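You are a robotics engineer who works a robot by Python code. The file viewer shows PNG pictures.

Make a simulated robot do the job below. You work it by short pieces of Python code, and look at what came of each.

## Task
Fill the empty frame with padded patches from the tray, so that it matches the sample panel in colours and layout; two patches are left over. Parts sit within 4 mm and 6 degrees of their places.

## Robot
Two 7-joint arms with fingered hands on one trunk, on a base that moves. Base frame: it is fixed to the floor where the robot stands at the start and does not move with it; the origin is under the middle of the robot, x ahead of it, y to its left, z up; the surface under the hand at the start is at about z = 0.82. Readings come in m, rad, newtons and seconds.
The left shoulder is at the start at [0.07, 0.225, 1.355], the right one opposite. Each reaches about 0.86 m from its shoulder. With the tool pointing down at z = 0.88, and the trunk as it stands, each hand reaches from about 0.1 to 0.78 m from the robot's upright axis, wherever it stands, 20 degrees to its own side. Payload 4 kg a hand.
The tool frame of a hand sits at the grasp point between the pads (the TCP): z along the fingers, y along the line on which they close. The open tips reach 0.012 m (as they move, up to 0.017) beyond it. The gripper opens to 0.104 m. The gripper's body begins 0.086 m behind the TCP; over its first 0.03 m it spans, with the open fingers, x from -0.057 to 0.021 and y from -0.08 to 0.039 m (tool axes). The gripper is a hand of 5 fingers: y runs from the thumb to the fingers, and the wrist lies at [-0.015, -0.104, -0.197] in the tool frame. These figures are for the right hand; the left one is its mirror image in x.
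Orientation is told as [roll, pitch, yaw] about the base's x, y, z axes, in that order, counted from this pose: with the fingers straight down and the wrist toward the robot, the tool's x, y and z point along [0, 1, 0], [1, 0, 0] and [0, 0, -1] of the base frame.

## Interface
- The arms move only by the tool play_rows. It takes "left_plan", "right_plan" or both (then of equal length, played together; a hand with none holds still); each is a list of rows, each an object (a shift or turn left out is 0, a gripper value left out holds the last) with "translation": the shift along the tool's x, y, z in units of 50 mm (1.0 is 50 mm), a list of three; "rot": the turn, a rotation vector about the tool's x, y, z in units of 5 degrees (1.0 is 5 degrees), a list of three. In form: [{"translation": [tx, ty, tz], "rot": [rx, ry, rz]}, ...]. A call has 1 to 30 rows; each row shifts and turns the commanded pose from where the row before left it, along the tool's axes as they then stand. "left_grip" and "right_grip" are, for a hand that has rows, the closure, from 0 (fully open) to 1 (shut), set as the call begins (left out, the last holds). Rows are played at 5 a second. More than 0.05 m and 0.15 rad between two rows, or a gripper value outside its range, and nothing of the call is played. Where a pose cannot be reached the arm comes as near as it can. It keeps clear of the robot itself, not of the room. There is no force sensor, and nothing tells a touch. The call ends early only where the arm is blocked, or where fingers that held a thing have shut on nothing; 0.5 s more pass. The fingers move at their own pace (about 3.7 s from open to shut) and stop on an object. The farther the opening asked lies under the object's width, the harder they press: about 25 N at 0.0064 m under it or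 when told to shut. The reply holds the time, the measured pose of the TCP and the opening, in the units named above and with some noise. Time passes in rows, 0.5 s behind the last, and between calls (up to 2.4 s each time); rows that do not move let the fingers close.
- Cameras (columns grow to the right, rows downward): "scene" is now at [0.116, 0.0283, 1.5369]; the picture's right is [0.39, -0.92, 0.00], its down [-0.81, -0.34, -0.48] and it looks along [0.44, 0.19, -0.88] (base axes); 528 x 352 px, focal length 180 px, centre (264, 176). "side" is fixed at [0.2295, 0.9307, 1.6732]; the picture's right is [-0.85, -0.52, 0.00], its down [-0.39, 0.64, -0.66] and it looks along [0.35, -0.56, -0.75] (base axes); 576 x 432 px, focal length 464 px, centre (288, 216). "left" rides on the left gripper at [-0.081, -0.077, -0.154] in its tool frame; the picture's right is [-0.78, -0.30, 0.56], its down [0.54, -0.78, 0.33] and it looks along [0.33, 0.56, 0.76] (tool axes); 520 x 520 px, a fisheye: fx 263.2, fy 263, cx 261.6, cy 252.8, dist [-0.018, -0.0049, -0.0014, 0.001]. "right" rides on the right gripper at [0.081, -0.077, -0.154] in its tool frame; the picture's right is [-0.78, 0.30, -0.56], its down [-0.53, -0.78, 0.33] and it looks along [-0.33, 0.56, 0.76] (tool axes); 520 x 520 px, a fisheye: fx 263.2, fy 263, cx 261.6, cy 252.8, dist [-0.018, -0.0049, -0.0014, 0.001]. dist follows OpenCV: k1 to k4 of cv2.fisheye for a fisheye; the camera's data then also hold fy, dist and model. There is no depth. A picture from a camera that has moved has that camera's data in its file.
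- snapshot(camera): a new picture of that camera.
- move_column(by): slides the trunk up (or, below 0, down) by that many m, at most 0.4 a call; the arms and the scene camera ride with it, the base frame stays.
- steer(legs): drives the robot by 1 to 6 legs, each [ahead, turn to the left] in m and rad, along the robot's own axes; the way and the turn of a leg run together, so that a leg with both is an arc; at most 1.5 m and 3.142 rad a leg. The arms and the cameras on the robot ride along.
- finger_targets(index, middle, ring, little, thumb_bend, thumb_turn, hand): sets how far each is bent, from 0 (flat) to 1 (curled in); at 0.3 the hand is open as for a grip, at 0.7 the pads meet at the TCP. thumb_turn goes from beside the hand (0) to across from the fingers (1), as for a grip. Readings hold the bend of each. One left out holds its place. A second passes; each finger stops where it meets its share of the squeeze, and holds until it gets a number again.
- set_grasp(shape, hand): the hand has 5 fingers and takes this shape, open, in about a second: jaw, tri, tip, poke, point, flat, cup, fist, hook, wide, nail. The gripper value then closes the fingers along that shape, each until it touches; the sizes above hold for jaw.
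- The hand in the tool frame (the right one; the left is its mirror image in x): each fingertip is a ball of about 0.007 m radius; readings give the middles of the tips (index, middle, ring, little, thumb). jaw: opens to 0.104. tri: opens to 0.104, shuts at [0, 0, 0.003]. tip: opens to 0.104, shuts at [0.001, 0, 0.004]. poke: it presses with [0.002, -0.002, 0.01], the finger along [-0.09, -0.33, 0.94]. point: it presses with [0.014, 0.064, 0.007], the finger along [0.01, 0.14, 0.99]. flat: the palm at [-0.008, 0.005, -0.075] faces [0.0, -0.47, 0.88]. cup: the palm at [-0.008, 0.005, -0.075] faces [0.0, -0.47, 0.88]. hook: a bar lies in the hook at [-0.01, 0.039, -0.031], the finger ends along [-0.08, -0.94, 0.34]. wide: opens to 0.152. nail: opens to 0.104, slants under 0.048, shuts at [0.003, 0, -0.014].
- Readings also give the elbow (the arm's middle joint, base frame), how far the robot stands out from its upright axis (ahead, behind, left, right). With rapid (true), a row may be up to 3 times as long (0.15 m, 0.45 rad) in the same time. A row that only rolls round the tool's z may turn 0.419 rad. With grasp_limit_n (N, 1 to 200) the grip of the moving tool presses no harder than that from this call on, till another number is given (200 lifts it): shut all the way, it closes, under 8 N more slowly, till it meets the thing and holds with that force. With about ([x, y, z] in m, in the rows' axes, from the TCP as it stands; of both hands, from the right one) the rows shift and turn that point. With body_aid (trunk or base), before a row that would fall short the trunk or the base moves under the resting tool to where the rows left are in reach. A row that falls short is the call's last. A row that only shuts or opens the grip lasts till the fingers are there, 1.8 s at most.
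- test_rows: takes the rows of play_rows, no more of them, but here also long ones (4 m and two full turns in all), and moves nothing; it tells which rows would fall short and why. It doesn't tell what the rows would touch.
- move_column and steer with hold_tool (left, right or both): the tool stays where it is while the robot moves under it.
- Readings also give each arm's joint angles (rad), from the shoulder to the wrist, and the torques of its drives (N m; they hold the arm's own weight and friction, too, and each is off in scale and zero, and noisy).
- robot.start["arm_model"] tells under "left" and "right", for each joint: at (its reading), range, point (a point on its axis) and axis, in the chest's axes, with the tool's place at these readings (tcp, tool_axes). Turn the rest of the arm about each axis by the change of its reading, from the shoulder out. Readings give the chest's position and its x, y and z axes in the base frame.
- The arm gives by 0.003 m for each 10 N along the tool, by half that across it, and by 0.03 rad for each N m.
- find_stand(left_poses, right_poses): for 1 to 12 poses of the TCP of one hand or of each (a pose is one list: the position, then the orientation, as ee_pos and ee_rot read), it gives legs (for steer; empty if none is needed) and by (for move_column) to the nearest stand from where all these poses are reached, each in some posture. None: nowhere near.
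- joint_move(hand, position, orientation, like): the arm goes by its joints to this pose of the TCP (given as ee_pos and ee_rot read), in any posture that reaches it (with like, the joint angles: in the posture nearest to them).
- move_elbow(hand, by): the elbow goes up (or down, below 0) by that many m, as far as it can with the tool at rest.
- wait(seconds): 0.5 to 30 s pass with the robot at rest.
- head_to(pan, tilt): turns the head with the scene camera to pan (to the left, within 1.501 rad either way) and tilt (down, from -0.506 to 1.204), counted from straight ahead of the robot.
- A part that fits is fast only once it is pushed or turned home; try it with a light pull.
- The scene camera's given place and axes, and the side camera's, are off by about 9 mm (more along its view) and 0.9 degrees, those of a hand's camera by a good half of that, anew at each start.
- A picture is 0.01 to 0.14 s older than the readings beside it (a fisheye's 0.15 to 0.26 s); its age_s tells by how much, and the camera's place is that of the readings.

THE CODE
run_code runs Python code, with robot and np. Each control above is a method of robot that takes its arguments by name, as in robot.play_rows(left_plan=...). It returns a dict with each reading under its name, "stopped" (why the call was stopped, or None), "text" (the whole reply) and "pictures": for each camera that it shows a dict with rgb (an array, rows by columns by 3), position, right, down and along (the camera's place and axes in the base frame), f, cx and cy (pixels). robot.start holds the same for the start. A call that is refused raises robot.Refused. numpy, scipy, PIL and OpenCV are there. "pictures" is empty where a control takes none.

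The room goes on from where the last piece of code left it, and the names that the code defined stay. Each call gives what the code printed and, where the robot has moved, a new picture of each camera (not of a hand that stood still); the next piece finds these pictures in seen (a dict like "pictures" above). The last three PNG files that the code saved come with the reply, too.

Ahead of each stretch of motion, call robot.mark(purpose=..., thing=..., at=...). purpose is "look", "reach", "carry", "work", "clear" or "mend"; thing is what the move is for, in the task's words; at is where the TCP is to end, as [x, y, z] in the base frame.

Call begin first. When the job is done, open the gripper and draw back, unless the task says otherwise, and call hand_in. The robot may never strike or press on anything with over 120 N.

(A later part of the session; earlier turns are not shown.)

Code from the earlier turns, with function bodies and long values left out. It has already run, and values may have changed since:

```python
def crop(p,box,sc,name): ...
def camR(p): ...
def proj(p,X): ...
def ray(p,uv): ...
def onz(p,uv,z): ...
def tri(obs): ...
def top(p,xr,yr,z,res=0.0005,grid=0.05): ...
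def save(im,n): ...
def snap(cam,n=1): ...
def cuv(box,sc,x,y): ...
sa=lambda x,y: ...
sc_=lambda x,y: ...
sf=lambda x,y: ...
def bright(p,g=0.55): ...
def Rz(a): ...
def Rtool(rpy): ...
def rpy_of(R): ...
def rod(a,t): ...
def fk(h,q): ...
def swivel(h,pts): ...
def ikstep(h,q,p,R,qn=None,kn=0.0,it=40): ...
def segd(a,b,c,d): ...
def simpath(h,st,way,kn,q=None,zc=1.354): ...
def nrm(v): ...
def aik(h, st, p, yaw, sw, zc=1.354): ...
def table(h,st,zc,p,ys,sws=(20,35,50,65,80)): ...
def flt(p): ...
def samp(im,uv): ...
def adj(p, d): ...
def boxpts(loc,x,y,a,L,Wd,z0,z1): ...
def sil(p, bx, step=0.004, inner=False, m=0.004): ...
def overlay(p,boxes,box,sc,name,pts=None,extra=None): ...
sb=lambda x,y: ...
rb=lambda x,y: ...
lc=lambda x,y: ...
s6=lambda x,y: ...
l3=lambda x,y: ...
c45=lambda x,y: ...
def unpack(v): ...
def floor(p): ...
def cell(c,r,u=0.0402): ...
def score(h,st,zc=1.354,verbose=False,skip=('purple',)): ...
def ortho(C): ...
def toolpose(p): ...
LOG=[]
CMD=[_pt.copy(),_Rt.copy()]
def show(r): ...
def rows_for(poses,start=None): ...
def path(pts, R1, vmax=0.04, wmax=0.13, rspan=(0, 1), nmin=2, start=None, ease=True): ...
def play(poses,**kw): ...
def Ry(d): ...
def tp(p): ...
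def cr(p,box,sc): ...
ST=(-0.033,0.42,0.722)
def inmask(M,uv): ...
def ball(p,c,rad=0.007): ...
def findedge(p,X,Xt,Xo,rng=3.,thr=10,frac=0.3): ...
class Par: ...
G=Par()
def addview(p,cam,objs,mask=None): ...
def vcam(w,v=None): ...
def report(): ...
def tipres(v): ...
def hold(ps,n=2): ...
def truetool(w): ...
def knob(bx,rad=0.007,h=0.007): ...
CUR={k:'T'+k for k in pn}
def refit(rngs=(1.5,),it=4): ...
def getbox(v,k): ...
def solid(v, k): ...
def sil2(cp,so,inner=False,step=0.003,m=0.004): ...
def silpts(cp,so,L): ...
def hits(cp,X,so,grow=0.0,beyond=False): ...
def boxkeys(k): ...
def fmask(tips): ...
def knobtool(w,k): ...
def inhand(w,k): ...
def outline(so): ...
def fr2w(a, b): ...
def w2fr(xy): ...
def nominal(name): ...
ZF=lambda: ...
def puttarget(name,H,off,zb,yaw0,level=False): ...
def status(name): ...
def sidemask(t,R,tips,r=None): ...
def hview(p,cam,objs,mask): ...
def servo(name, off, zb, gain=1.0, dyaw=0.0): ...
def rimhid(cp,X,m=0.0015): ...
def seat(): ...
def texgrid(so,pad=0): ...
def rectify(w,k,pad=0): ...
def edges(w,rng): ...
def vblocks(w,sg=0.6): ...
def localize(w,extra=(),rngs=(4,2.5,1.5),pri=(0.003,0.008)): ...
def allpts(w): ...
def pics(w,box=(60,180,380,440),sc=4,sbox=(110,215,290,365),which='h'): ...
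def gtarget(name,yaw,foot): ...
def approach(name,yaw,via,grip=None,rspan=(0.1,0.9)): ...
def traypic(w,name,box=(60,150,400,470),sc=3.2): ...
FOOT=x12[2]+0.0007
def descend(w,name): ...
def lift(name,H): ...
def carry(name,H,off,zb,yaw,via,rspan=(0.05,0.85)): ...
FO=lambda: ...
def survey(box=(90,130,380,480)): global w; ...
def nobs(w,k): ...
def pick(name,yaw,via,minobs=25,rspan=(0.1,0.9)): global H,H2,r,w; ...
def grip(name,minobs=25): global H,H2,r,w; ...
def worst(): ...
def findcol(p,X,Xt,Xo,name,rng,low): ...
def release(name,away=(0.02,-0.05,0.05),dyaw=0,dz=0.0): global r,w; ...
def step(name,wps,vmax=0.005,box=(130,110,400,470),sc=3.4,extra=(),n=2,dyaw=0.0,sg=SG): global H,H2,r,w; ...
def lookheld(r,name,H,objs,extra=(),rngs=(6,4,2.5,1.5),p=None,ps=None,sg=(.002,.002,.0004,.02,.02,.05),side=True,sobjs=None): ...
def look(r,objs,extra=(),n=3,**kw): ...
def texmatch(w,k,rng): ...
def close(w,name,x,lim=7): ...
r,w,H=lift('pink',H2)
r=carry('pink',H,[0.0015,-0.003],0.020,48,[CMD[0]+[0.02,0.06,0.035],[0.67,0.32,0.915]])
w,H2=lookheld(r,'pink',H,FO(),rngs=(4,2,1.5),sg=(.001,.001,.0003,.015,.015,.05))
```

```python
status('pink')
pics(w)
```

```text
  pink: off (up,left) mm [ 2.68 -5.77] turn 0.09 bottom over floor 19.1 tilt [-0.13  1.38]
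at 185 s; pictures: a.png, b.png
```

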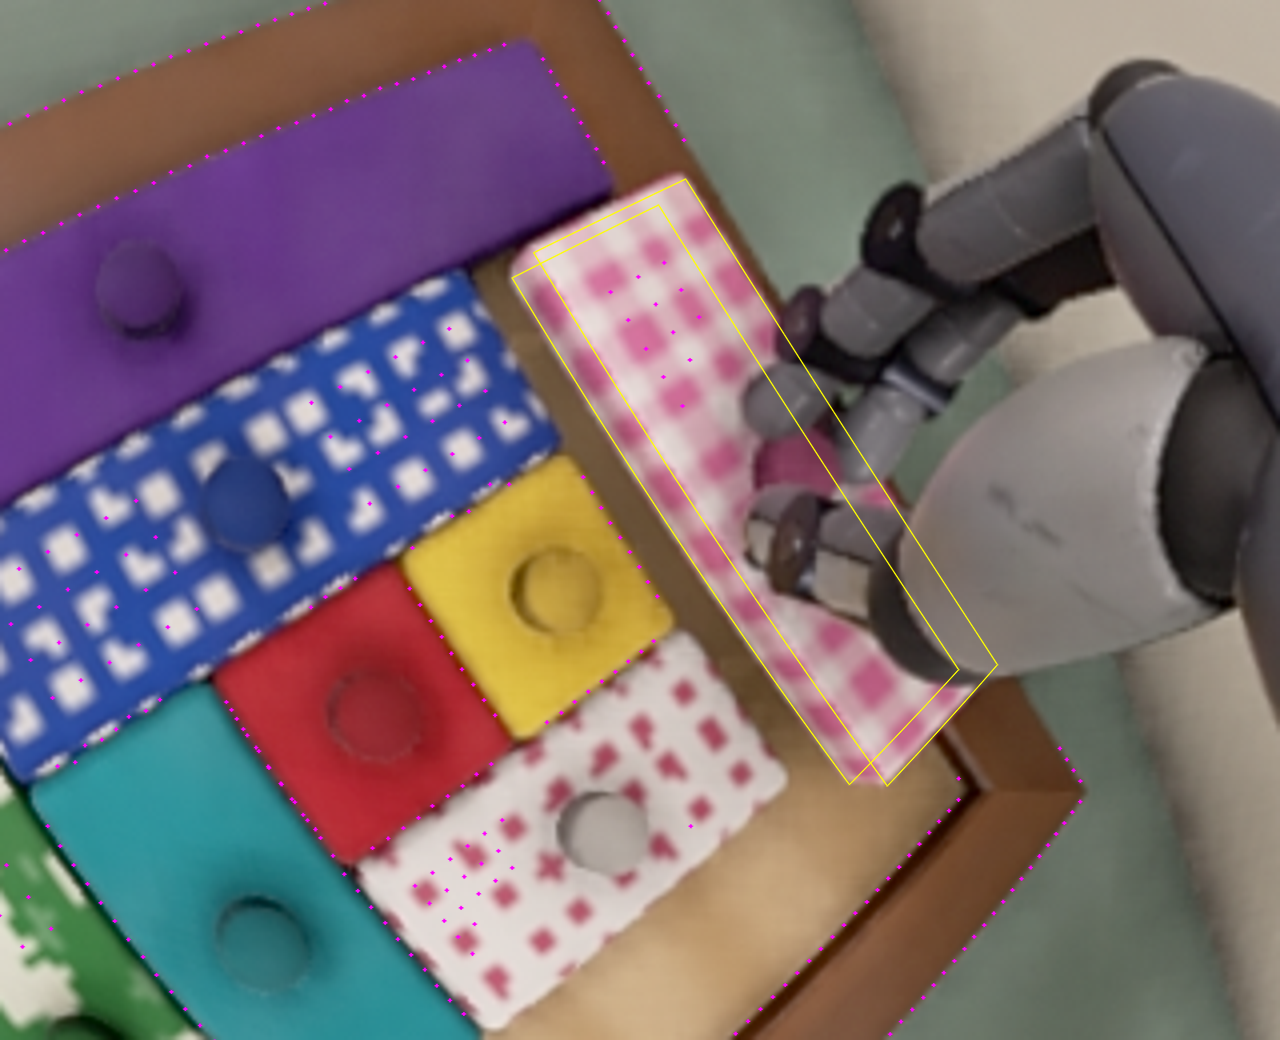

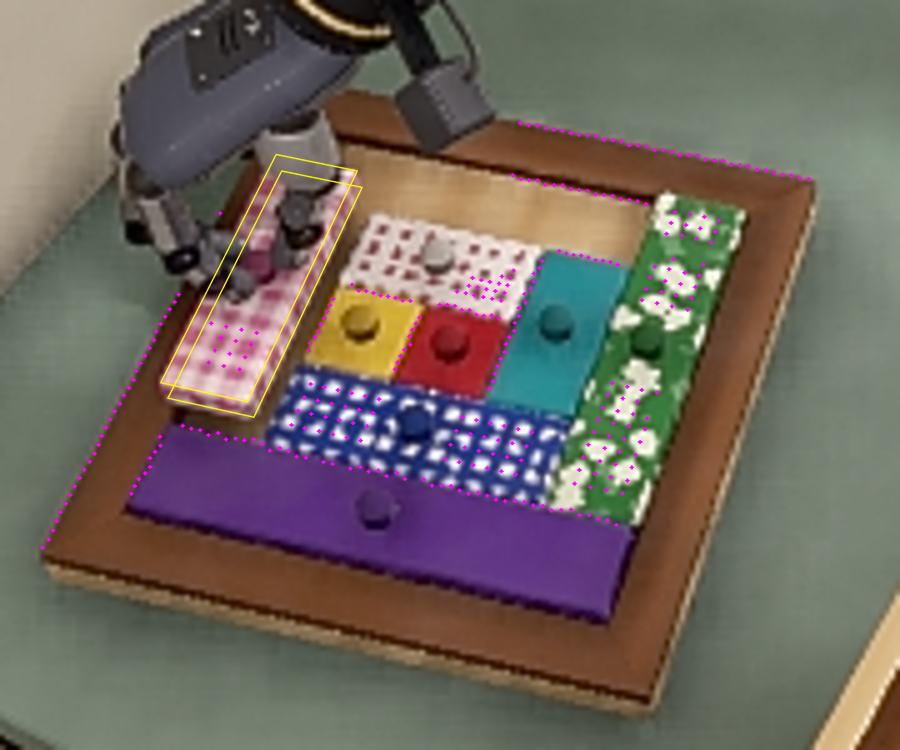

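```python
step('pink',[([0.0022,-0.0045],0.0105),([-0.0018,-0.0025],0.0095)],box=(60,180,380,440),sc=4)
```

```text
shift [-5.28  1.72 -9.64]
t 186.6 stopped None pos [0.7312, 0.5907, 0.871] rot [-0.29 -0.06 48.36] gap 0.0061 base [-0.0333, 0.4204, 0.723] chest z 1.3549
  q [ 0.707  0.305  0.033  0.702  0.504 -0.848 -0.504] swivel 14 elbow [0.3956, 0.3671, 1.1288]
[[0.0094, 0.01, 0.0038], [-0.0091, 0.0116, 0.0043]] [-0.0003, -0.0099, 0.0028] [17.89, 3.92, 1.65, 7.47, 0.44, 0.35, 0.1] [17.21, 4.4, 1.74, 7.78, 0.28, 0.39, 0.18]
  tool from cam [0.7298 0.5903 0.8714] [-0.2  -0.06 48.44] minus cmd mm [ 0.42 -1.08 -0.53] [-0.08 -0.19  0.09]
  n 22
  true tool [0.7306 0.5897 0.8725] [-0.2  -0.2  48.44] minus cmd [ 1.23 -1.65  0.54]
  held at [0.7333 0.5897 0.8537] [ -0.23   1.59 107.71] sd [0.3 0.1 0.2 9.  6.8 7.6] in tool [-1.96  1.79 18.8 ] turned in hand [-0.09  0.23 -0.4 ]
  pink: off (up,left) mm [-1.35 -2.3 ] turn -0.34 bottom over floor 10.6 tilt [-0.23  1.59]
at 187 s; pictures: scene, right, side, a.png, b.png
```

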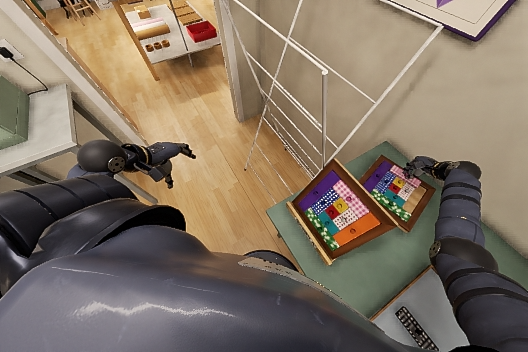

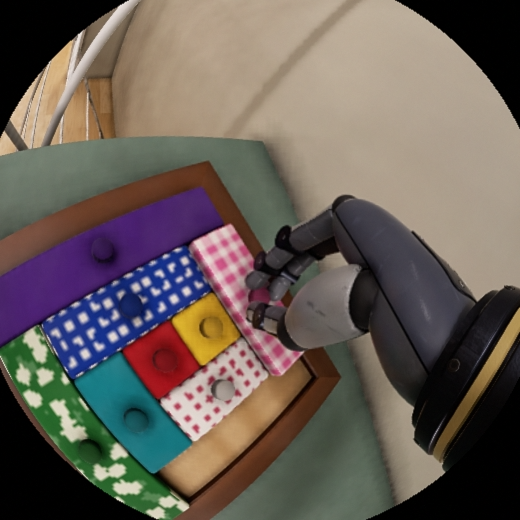

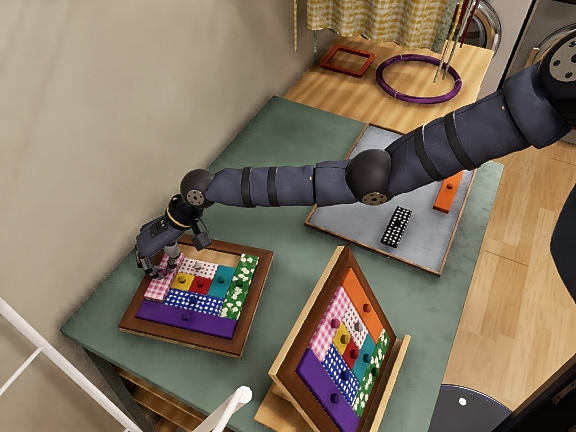

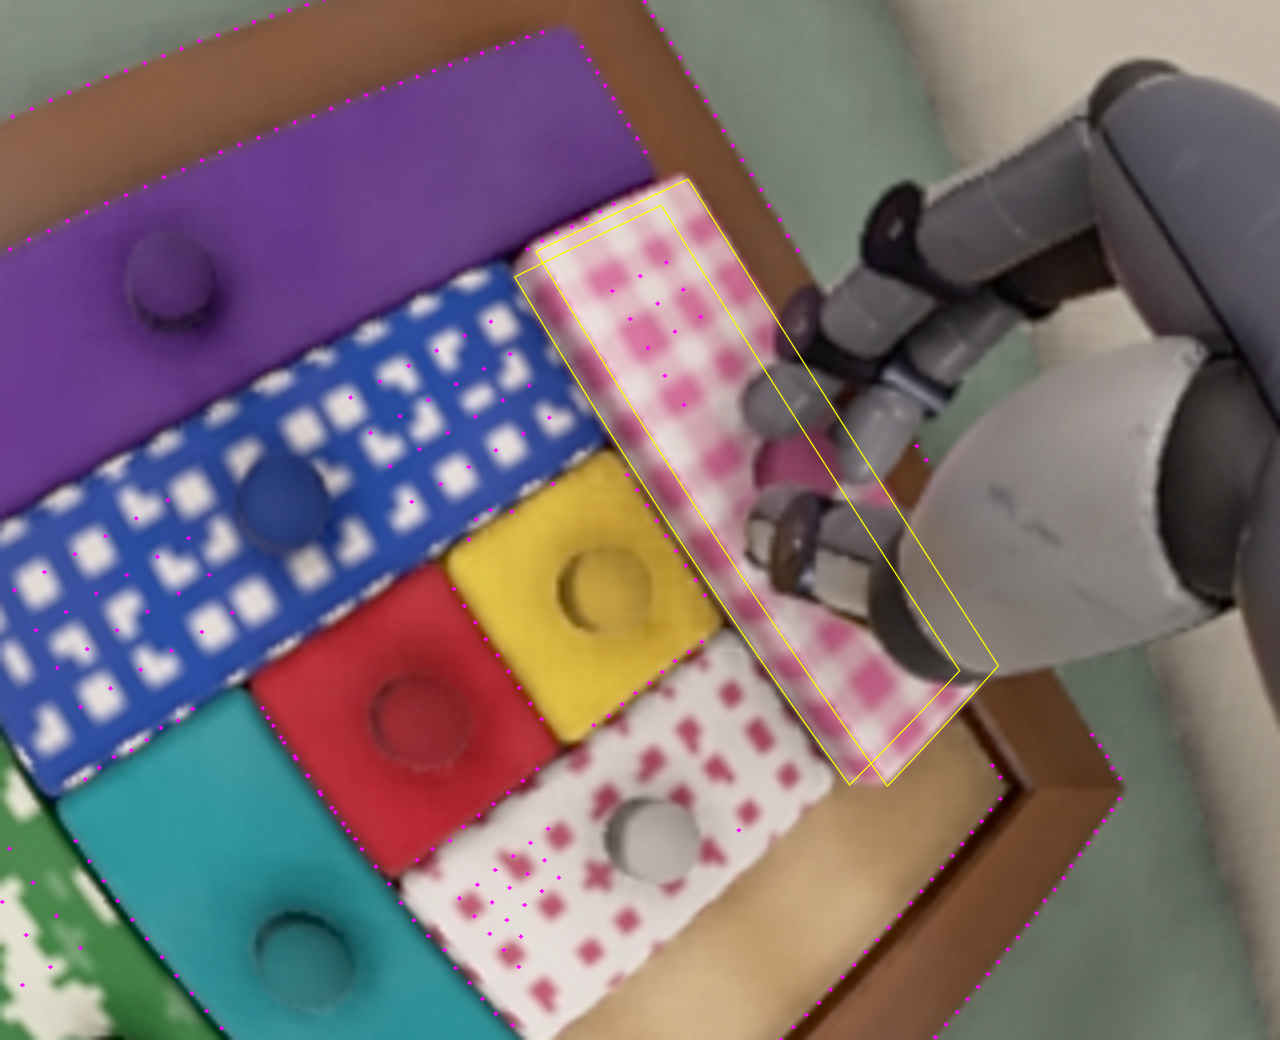

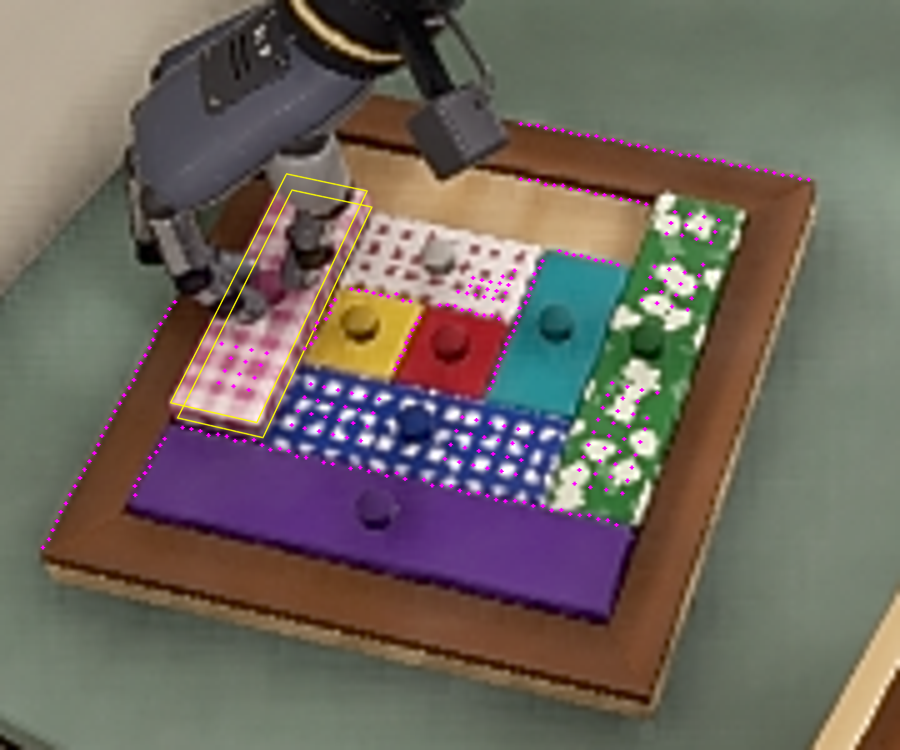

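```python
step('pink',[([-0.0006,-0.0018],0.0035),([-0.0006,0.0010],0.0022)],box=(60,180,380,440),sc=4,vmax=0.004)
```

```text
shift [-0.31  3.35 -8.44]
t 187.6 stopped None pos [0.732, 0.5924, 0.8639] rot [-0.23 -0.23 48.76] gap 0.0056 base [-0.0333, 0.4203, 0.723] chest z 1.355
  q [ 0.726  0.298  0.031  0.646  0.52  -0.815 -0.539] swivel 13 elbow [0.4016, 0.3741, 1.1299]
[[0.0093, 0.0084, 0.004], [-0.0091, 0.0116, 0.0043]] [-0.0005, -0.0108, 0.0024] [17.01, 1.75, 1.21, 7.74, 0.66, 0.24, 0.24] [17.89, 3.92, 1.65, 7.47, 0.44, 0.35, 0.1]
  tool from cam [0.7312 0.5924 0.8642] [-0.25 -0.21 48.92] minus cmd mm [ 2.16 -2.29  0.68] [-0.01 -0.33  0.24]
  n 17
  true tool [0.7308 0.5914 0.8645] [-0.18 -0.25 48.91] minus cmd [ 1.76 -3.29  0.94]
  held at [0.7334 0.5914 0.846 ] [ -0.24   0.   107.07] sd [0.3 0.2 0.2 9.2 7.5 9. ] in tool [-1.88  1.64 18.53] turned in hand [ 0.05 -1.54 -1.12]
  pink: off (up,left) mm [-0.77 -0.71] turn -0.98 bottom over floor 2.9 tilt [-0.24  0.  ]
at 188 s; pictures: scene, right, side, a.png, b.png
```

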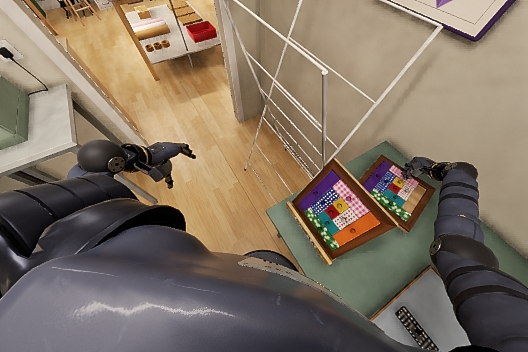

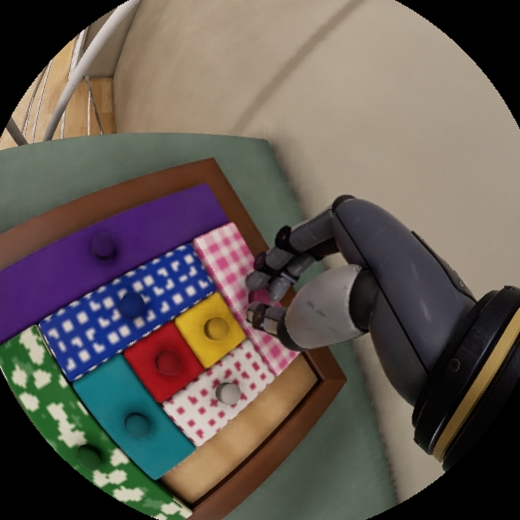

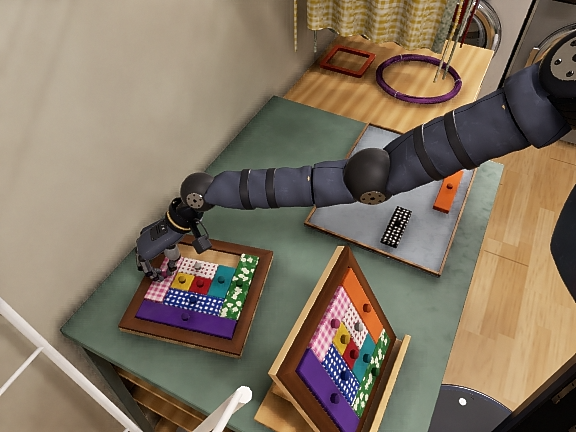

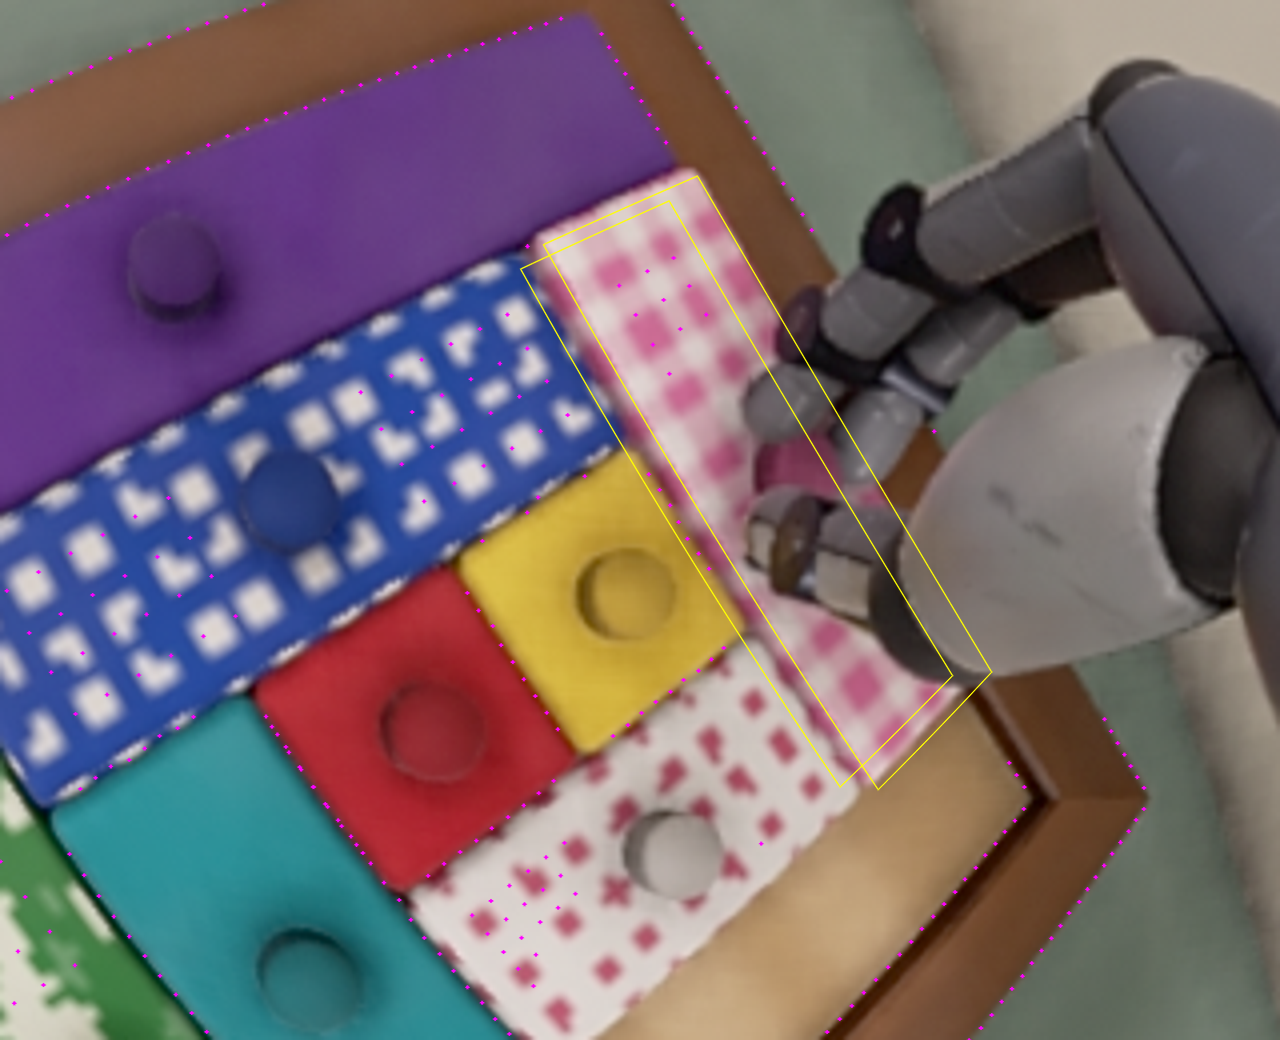

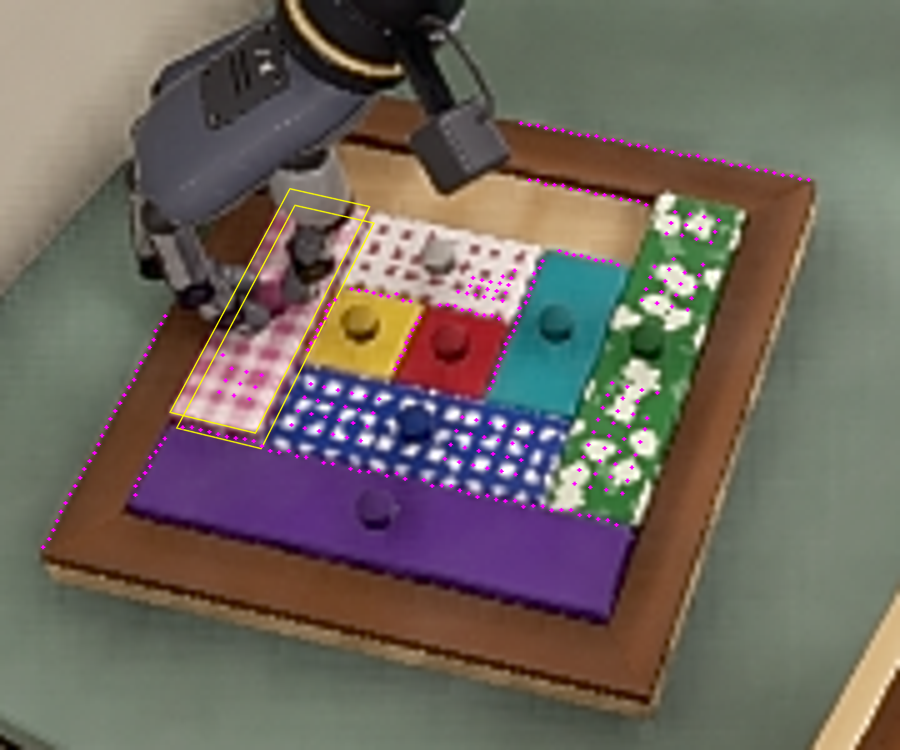

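```python
step('pink',[([-0.0007,-0.0007],-0.0002)],box=(60,180,380,440),sc=4,vmax=0.004,dyaw=-0.7)
```

```text
shift [ 0.06  0.02 -3.07]
t 188.5 stopped None pos [0.7323, 0.5939, 0.8632] rot [-0.34 -0.11 48.76] gap 0.0055 base [-0.0333, 0.4204, 0.723] chest z 1.3556
  q [ 0.733  0.297  0.031  0.627  0.522 -0.805 -0.546] swivel 13 elbow [0.4052, 0.3765, 1.1335]
[[0.0093, 0.0084, 0.004], [-0.0091, 0.0116, 0.0043]] [-0.0005, -0.0108, 0.0024] [17.46, 1.8, 0.93, 6.91, 0.62, 0.3, 0.24] [17.01, 1.75, 1.21, 7.74, 0.66, 0.24, 0.24]
  tool from cam [0.7299 0.5929 0.8625] [-0.19 -0.19 49.04] minus cmd mm [ 0.83 -1.81  2.04] [ 0.01 -0.27  0.08]
  n 22
  true tool [0.7309 0.5923 0.8624] [-0.24 -0.2  48.95] minus cmd [ 1.83 -2.45  1.96]
  held at [0.7334 0.5919 0.8439] [ -0.3   -0.01 107.69] sd [0.3 0.1 0.2 9.  6.8 7.6] in tool [-1.99  1.28 18.53] turned in hand [-0.08 -0.1   0.59]
  pink: off (up,left) mm [-0.64 -0.23] turn -0.35 bottom over floor 0.8 tilt [-0.3  -0.01]
at 189 s; pictures: scene, side, a.png, b.png
```

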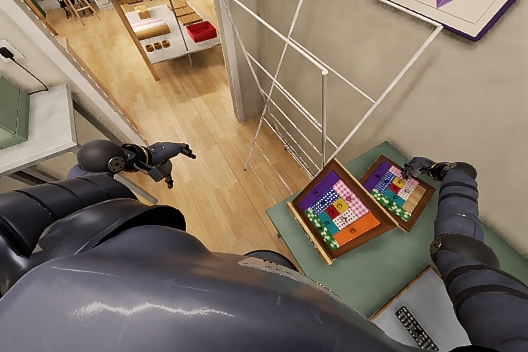

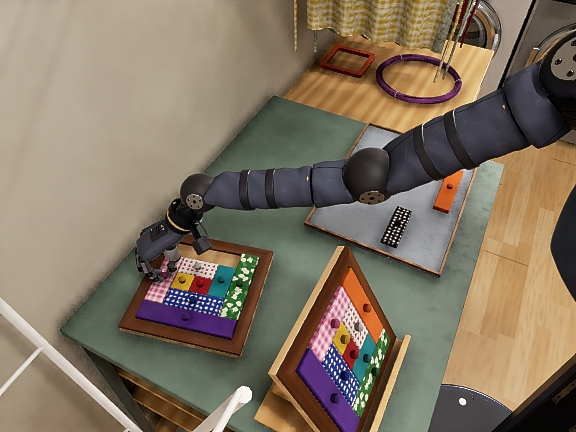

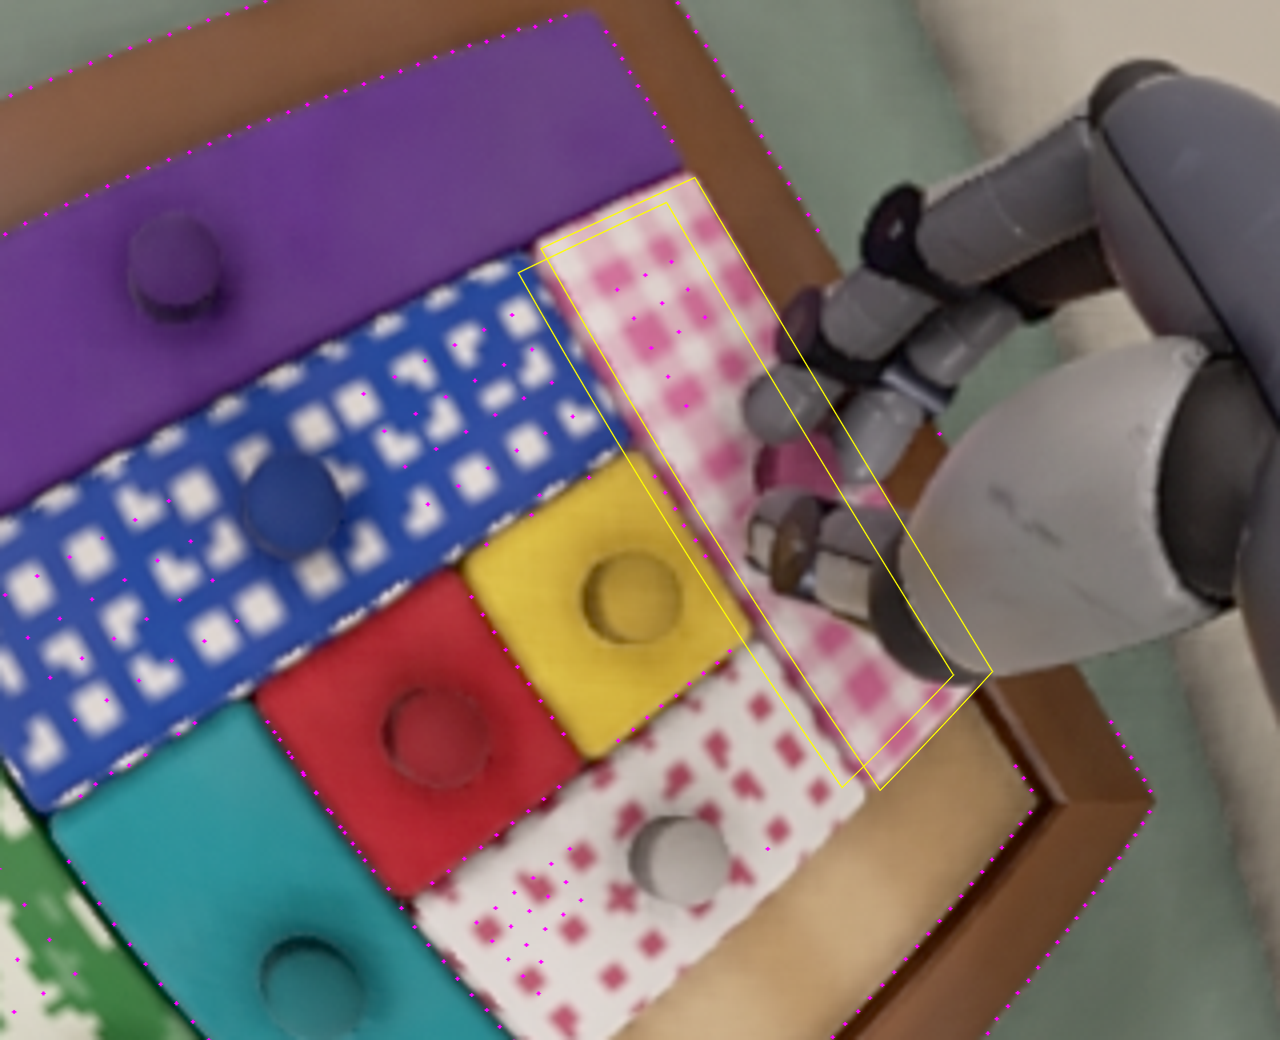

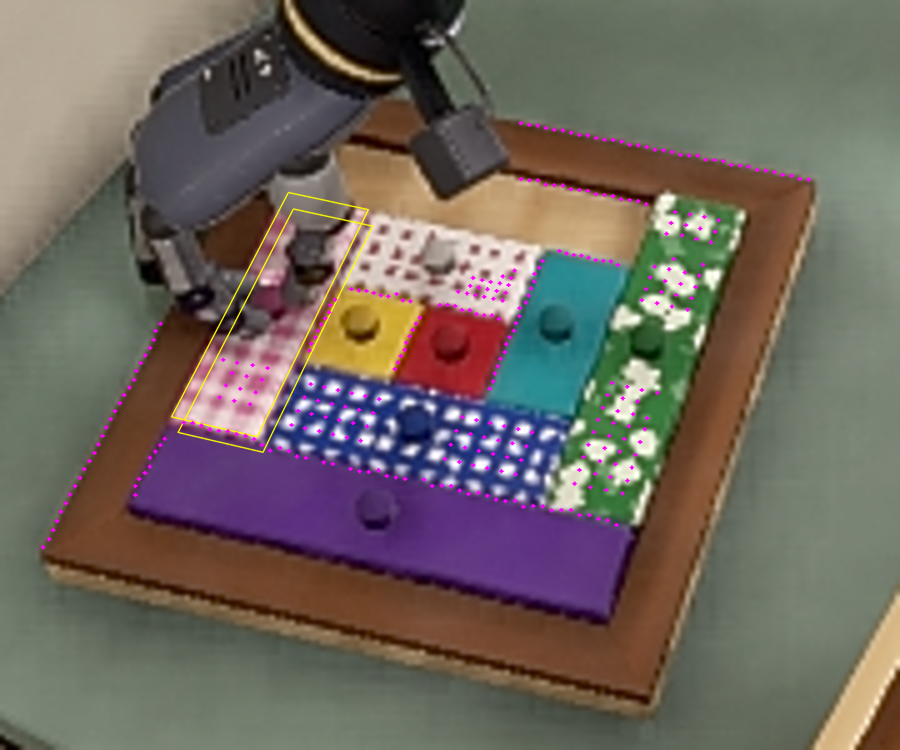

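```python
release('pink',away=(-0.02,-0.06,0.05))
```

```text
t 190.0 stopped None pos [0.73, 0.5942, 0.8616] rot [-0.06 -0.17 48.87] gap 0.0309 base [-0.0333, 0.4204, 0.723] chest z 1.3558
  q [ 0.73   0.297  0.031  0.63   0.524 -0.805 -0.546] swivel 13 elbow [0.3983, 0.3718, 1.1332]
[[0.0088, 0.0212, 0.0042], [-0.0076, 0.0208, 0.004], [-0.0252, -0.0072, -0.0567], [-0.0363, -0.0093, -0.0617], [-0.0003, -0.024, 0.003]]
t 191.6 stopped None pos [0.7101, 0.5345, 0.9108] rot [-0.06 -0.17 48.87] gap 0.0278 base [-0.0333, 0.4204, 0.723] chest z 1.3559
  q [ 0.496  0.379  0.113  1.119  0.536 -1.075 -0.445] swivel 17 elbow [0.3727, 0.3119, 1.0953]
  tool from cam [0.7105 0.5343 0.9103] [-0.18 -0.06 48.96] minus cmd mm [ 1.38 -0.38 -0.16] [-0.07 -0.17  0.  ]
  w83 [-0.9  0.8 -1.7  1.6  5.  -0.5] res {'fin': (31, 0.07), 'fout': (185, 0.12), 'Fpurple': (67, 0.17), 'Fteal': (44, 0.2), 'Fred': (26, 0.58), 'Fyellow': (27, 0.37), 'Fgreen': (142, 0.08), 'Fblue': (96, 0.08), 'Fwhite': (40, 0.34), 'Fpink': (56, 0.06)}
  w83 [-0.9  1.2 -1.6  2.3  4.6  0.8] res {'fin': (31, 0.07), 'fout': (185, 0.12), 'Fpurple': (67, 0.12), 'Fteal': (43, 0.13), 'Fred': (25, 0.25), 'Fyellow': (27, 0.3), 'Fgreen': (142, 0.05), 'Fblue': (96, 0.07), 'Fwhite': (40, 0.05), 'Fpink': (56, 0.05)}
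  seat purple [-0.09  0.48] turn 0.12
  seat green [-0.89  0.23] turn -0.01
  seat blue [-0.67  0.36] turn 0.07
  seat teal [-1.31  0.54] turn -0.39
  seat red [-1.54  0.29] turn -0.32
  seat yellow [-1.59  0.39] turn 0.27
  seat white [-1.34  0.69] turn 0.42
  seat pink [-0.7  -0.32] turn -0.35
at 192 s; pictures: scene, right, side, a.png, b.png
```

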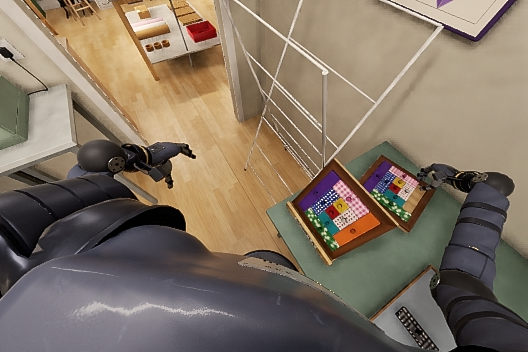

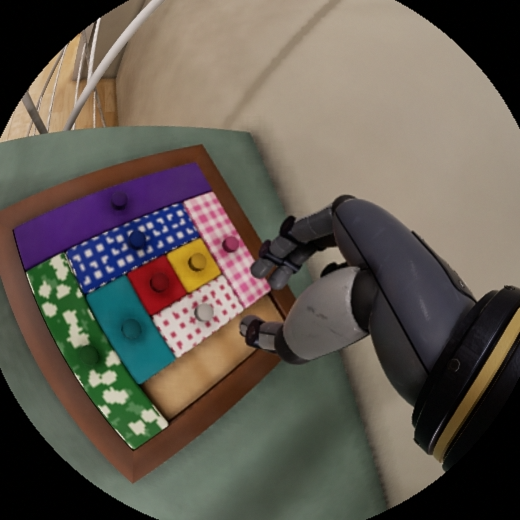

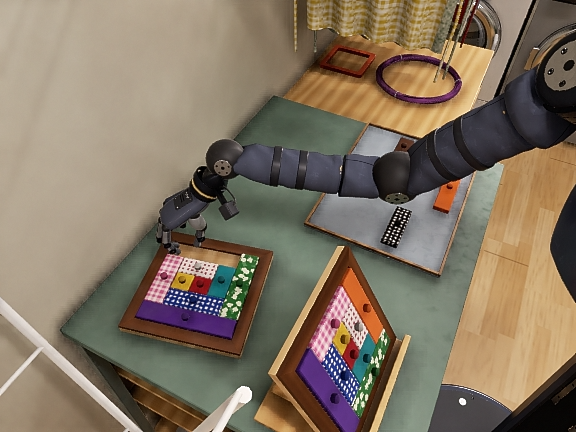

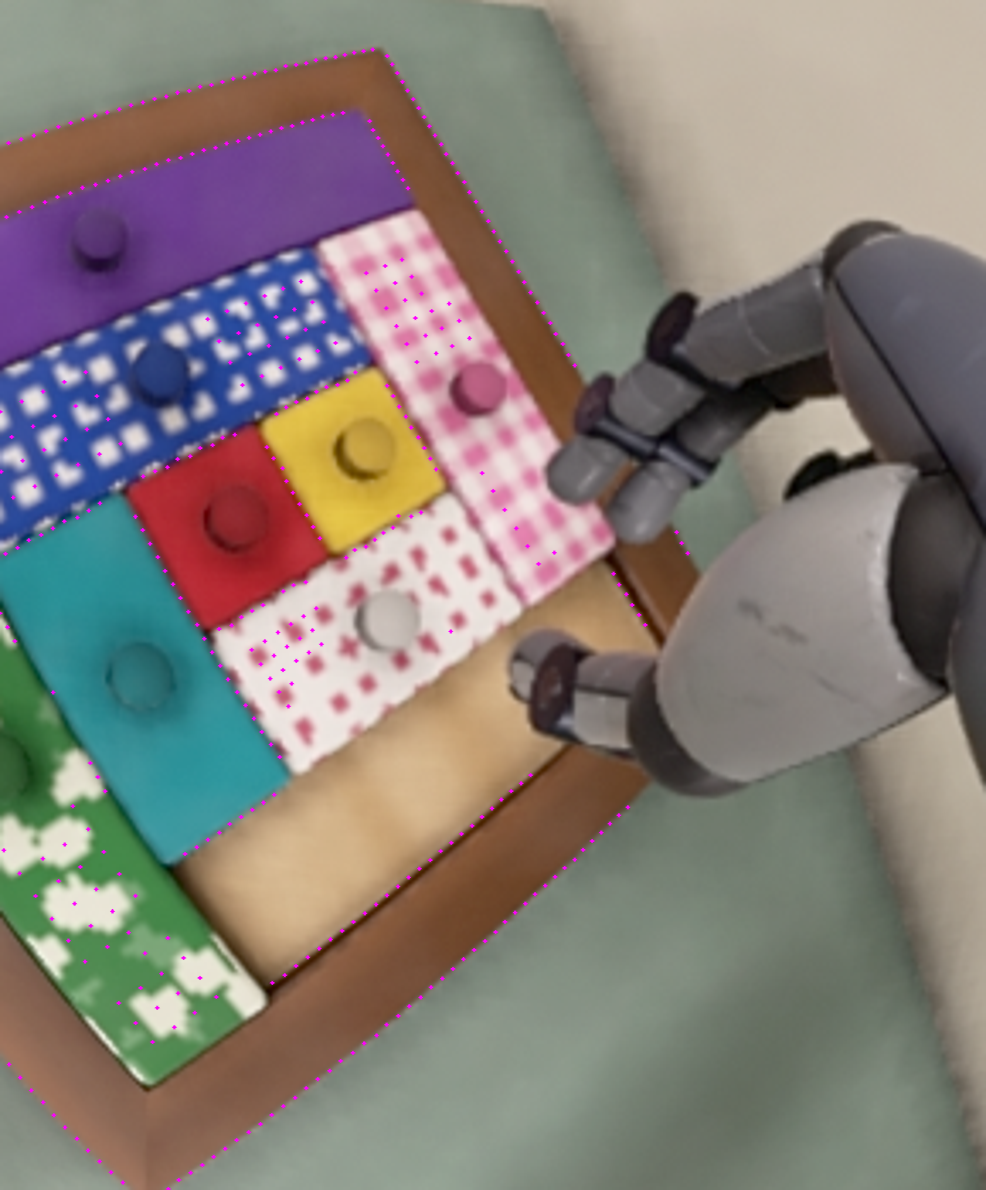

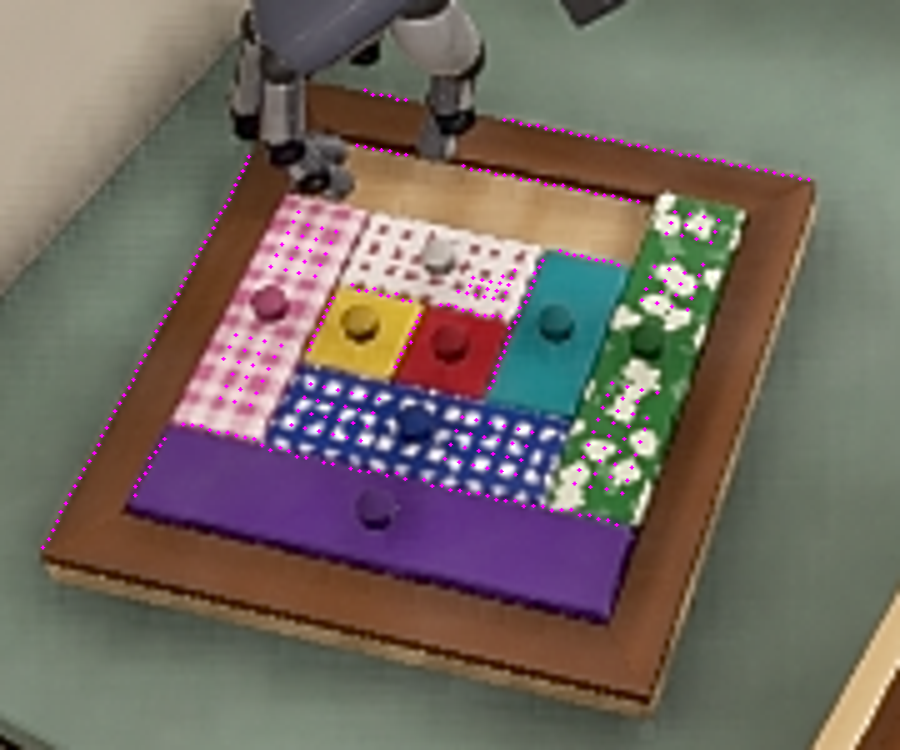

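```python
print(G.val['Torange'], np.degrees(G.val['Torange'][-1]), {k:(np.round(G.val[v][:2],3),round(np.degrees(G.val[v][-1]),1)) for k,v in CUR.items()})
for yaw in (100,105,110,115):
    tg,Rg=gtarget('orange',yaw,0.025); ps=path([[0.6,0.33,0.92],[0.42,0.1,0.915]]+[tg+[0,0,0.045],tg],Rg,vmax=0.045,rspan=(0.1,0.9))
    ps=ps+[(tg-[0,0,0.015],Rg)]
    print(yaw,tg,len(ps),robot.test_rows(right_plan=rows_for(ps))['text'][:400])
print([ (round(np.degrees(l['right_ee_rot'][2])),np.round(l['right_ee_pos'],2).tolist()) for l in LOG if 'right_ee_rot' in l and l['right_ee_pos'][1]<0.3 and l['right_ee_pos'][2]<0.856][::2])
```

```text
[0.30882805 0.00105721 1.65475005] 94.81019427142918 {'orange': (array([0.309, 0.001]), np.float64(94.8)), 'brown': (array([ 0.468, -0.086]), np.float64(94.8))}
100 [ 0.30896673 -0.00145691  0.86549499] 22 every row is in reach
right fingertips at the last pose, as now bent (base frame): [[0.298, 0.016, 0.847], [0.314, 0.02, 0.847], [0.336, -0.004, 0.906], [0.347, -0.004, 0.913], [0.313, -0.024, 0.848]]
105 [ 0.30918532 -0.00143525  0.86549499] 22 every row is in reach
right fingertips at the last pose, as now bent (base frame): [[0.296, 0.015, 0.847], [0.313, 0.02, 0.847], [0.336, -0.002, 0.906], [0.347, -0.001, 0.913], [0.315, -0.023, 0.848]]
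110 [ 0.3094012  -0.00139463  0.86549499] 22 every row is in reach
right fingertips at the last pose, as now bent (base frame): [[0.295, 0.014, 0.847], [0.311, 0.021, 0.847], [0.336, 0.0, 0.906], [0.347, 0.002, 0.913], [0.317, -0.023, 0.848]]
115 [ 0.30961271 -0.00133535  0.86549499] 22 every row is in reach
right fingertips at the last pose, as now bent (base frame): [[0.294, 0.013, 0.847], [0.309, 0.021, 0.847], [0.336, 0.003, 0.906], [0.347, 0.005, 0.913], [0.319, -0.022, 0.848]]
[(-30, [0.4, -0.04, 0.85]), (-30, [0.4, -0.04, 0.85]), (69, [0.46, 0.08, 0.85]), (-35, [0.54, 0.08, 0.85]), (-33, [0.5, 0.2, 0.85]), (50, [0.32, -0.13, 0.85]), (52, [0.5, 0.26, 0.85]), (124, [0.29, 0.2, 0.85]), (20, [0.54, -0.07, 0.85])]
at 192 s; pictures: scene, side
```

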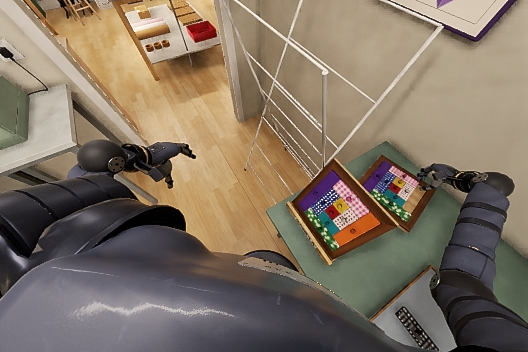

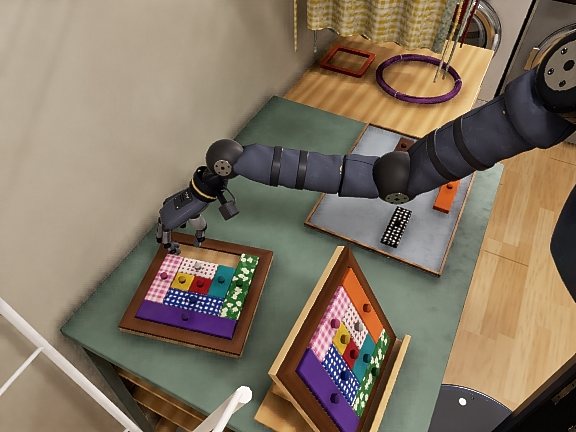

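```python
pick('orange',110,[[0.6,0.33,0.92],[0.42,0.1,0.915]])
```

```text
t 196.2 stopped None pos [0.3103, -0.0028, 0.8665] rot [ -0.11  -0.23 110.12] gap 0.0278 base [-0.0333, 0.4204, 0.723] chest z 1.3544
  q [-0.951  0.445  1.007  1.337  1.531 -1.682 -2.363] swivel 81 elbow [0.0982, 0.0301, 1.1795]
  tool from cam [ 0.3085 -0.0039  0.8652] [ -0.01  -0.16 110.19] minus cmd mm [-0.9  -2.53 -0.3 ] [0.15 0.05 0.19]
  v29 [ 0.5  0.1 -0.7 -1.2  1.3 -1. ] res {'Torange': (59, 0.12), 'Tbrown': (56, 0.13)}
  true tool [ 0.3092 -0.0042  0.8661] [ -0.12  -0.13 110.17] minus cmd [-0.22 -2.77  0.63]
  knob foot in tool mm [-1.42  4.97 25.64]
t 197.3 stopped None pos [0.3122, 0.0011, 0.852] rot [  0.    -0.11 110.12] gap 0.0279 base [-0.0333, 0.4204, 0.723] chest z 1.3544
  q [-0.923  0.445  0.979  1.307  1.511 -1.662 -2.377] swivel 80 elbow [0.1049, 0.0301, 1.1692]
[-7.59, 6.81, 5.39, 3.8, 0.53, -0.84, 0.16] [-7.79, 7.37, 5.76, 3.73, 0.49, -0.77, 0.18]
  tool from cam [ 0.3097 -0.0005  0.8519] [ -0.04  -0.14 110.15] minus cmd mm [ 0.07 -1.82  0.73] [0.15 0.01 0.15]
  v30 [-0.   0.3 -0.   0.4 -0.5 -0.7] res {'Torange': (55, 0.09), 'Tbrown': (46, 0.08)}
  true tool [ 0.3098 -0.0006  0.8518] [ -0.04  -0.13 110.2 ] minus cmd [ 0.18 -2.    0.61]
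  knob foot in tool mm [ 0.33  1.91 11.32]
t 199.0 stopped None pos [0.312, 0.0013, 0.8523] rot [  0.    -0.23 110.12] gap 0.0062 base [-0.0333, 0.4204, 0.723] chest z 1.3544
  q [-0.923  0.445  0.981  1.307  1.513 -1.662 -2.379] swivel 80 elbow [0.1049, 0.0301, 1.1692]
[[0.0079, 0.0094, 0.0033], [-0.0087, 0.0093, 0.004], [-0.0246, -0.0068, -0.0596], [-0.0353, -0.0083, -0.0674], [0.0007, -0.0131, 0.003]] [0.67, 0.68, 0.98, 1.0, 0.66, 1.0]
  tool from cam [ 0.3094 -0.0003  0.8522] [ -0.04  -0.19 110.14] minus cmd mm [-0.18 -1.6   0.99] [0.19 0.03 0.14]
  n 113
  true tool [ 0.3094 -0.0005  0.8523] [ -0.05  -0.18 110.13] minus cmd [-0.23 -1.89  1.07]
  held at [ 0.309  -0.0007  0.8338] [ 0.03 -0.13 94.63] sd [0.1 0.1 0.3 5.  4.5 1.7] in tool [ 0.43 -0.02 18.49] turned in hand [ 0.03 -0.08 -0.1 ]
at 199 s; pictures: scene, right, side, a.png
```

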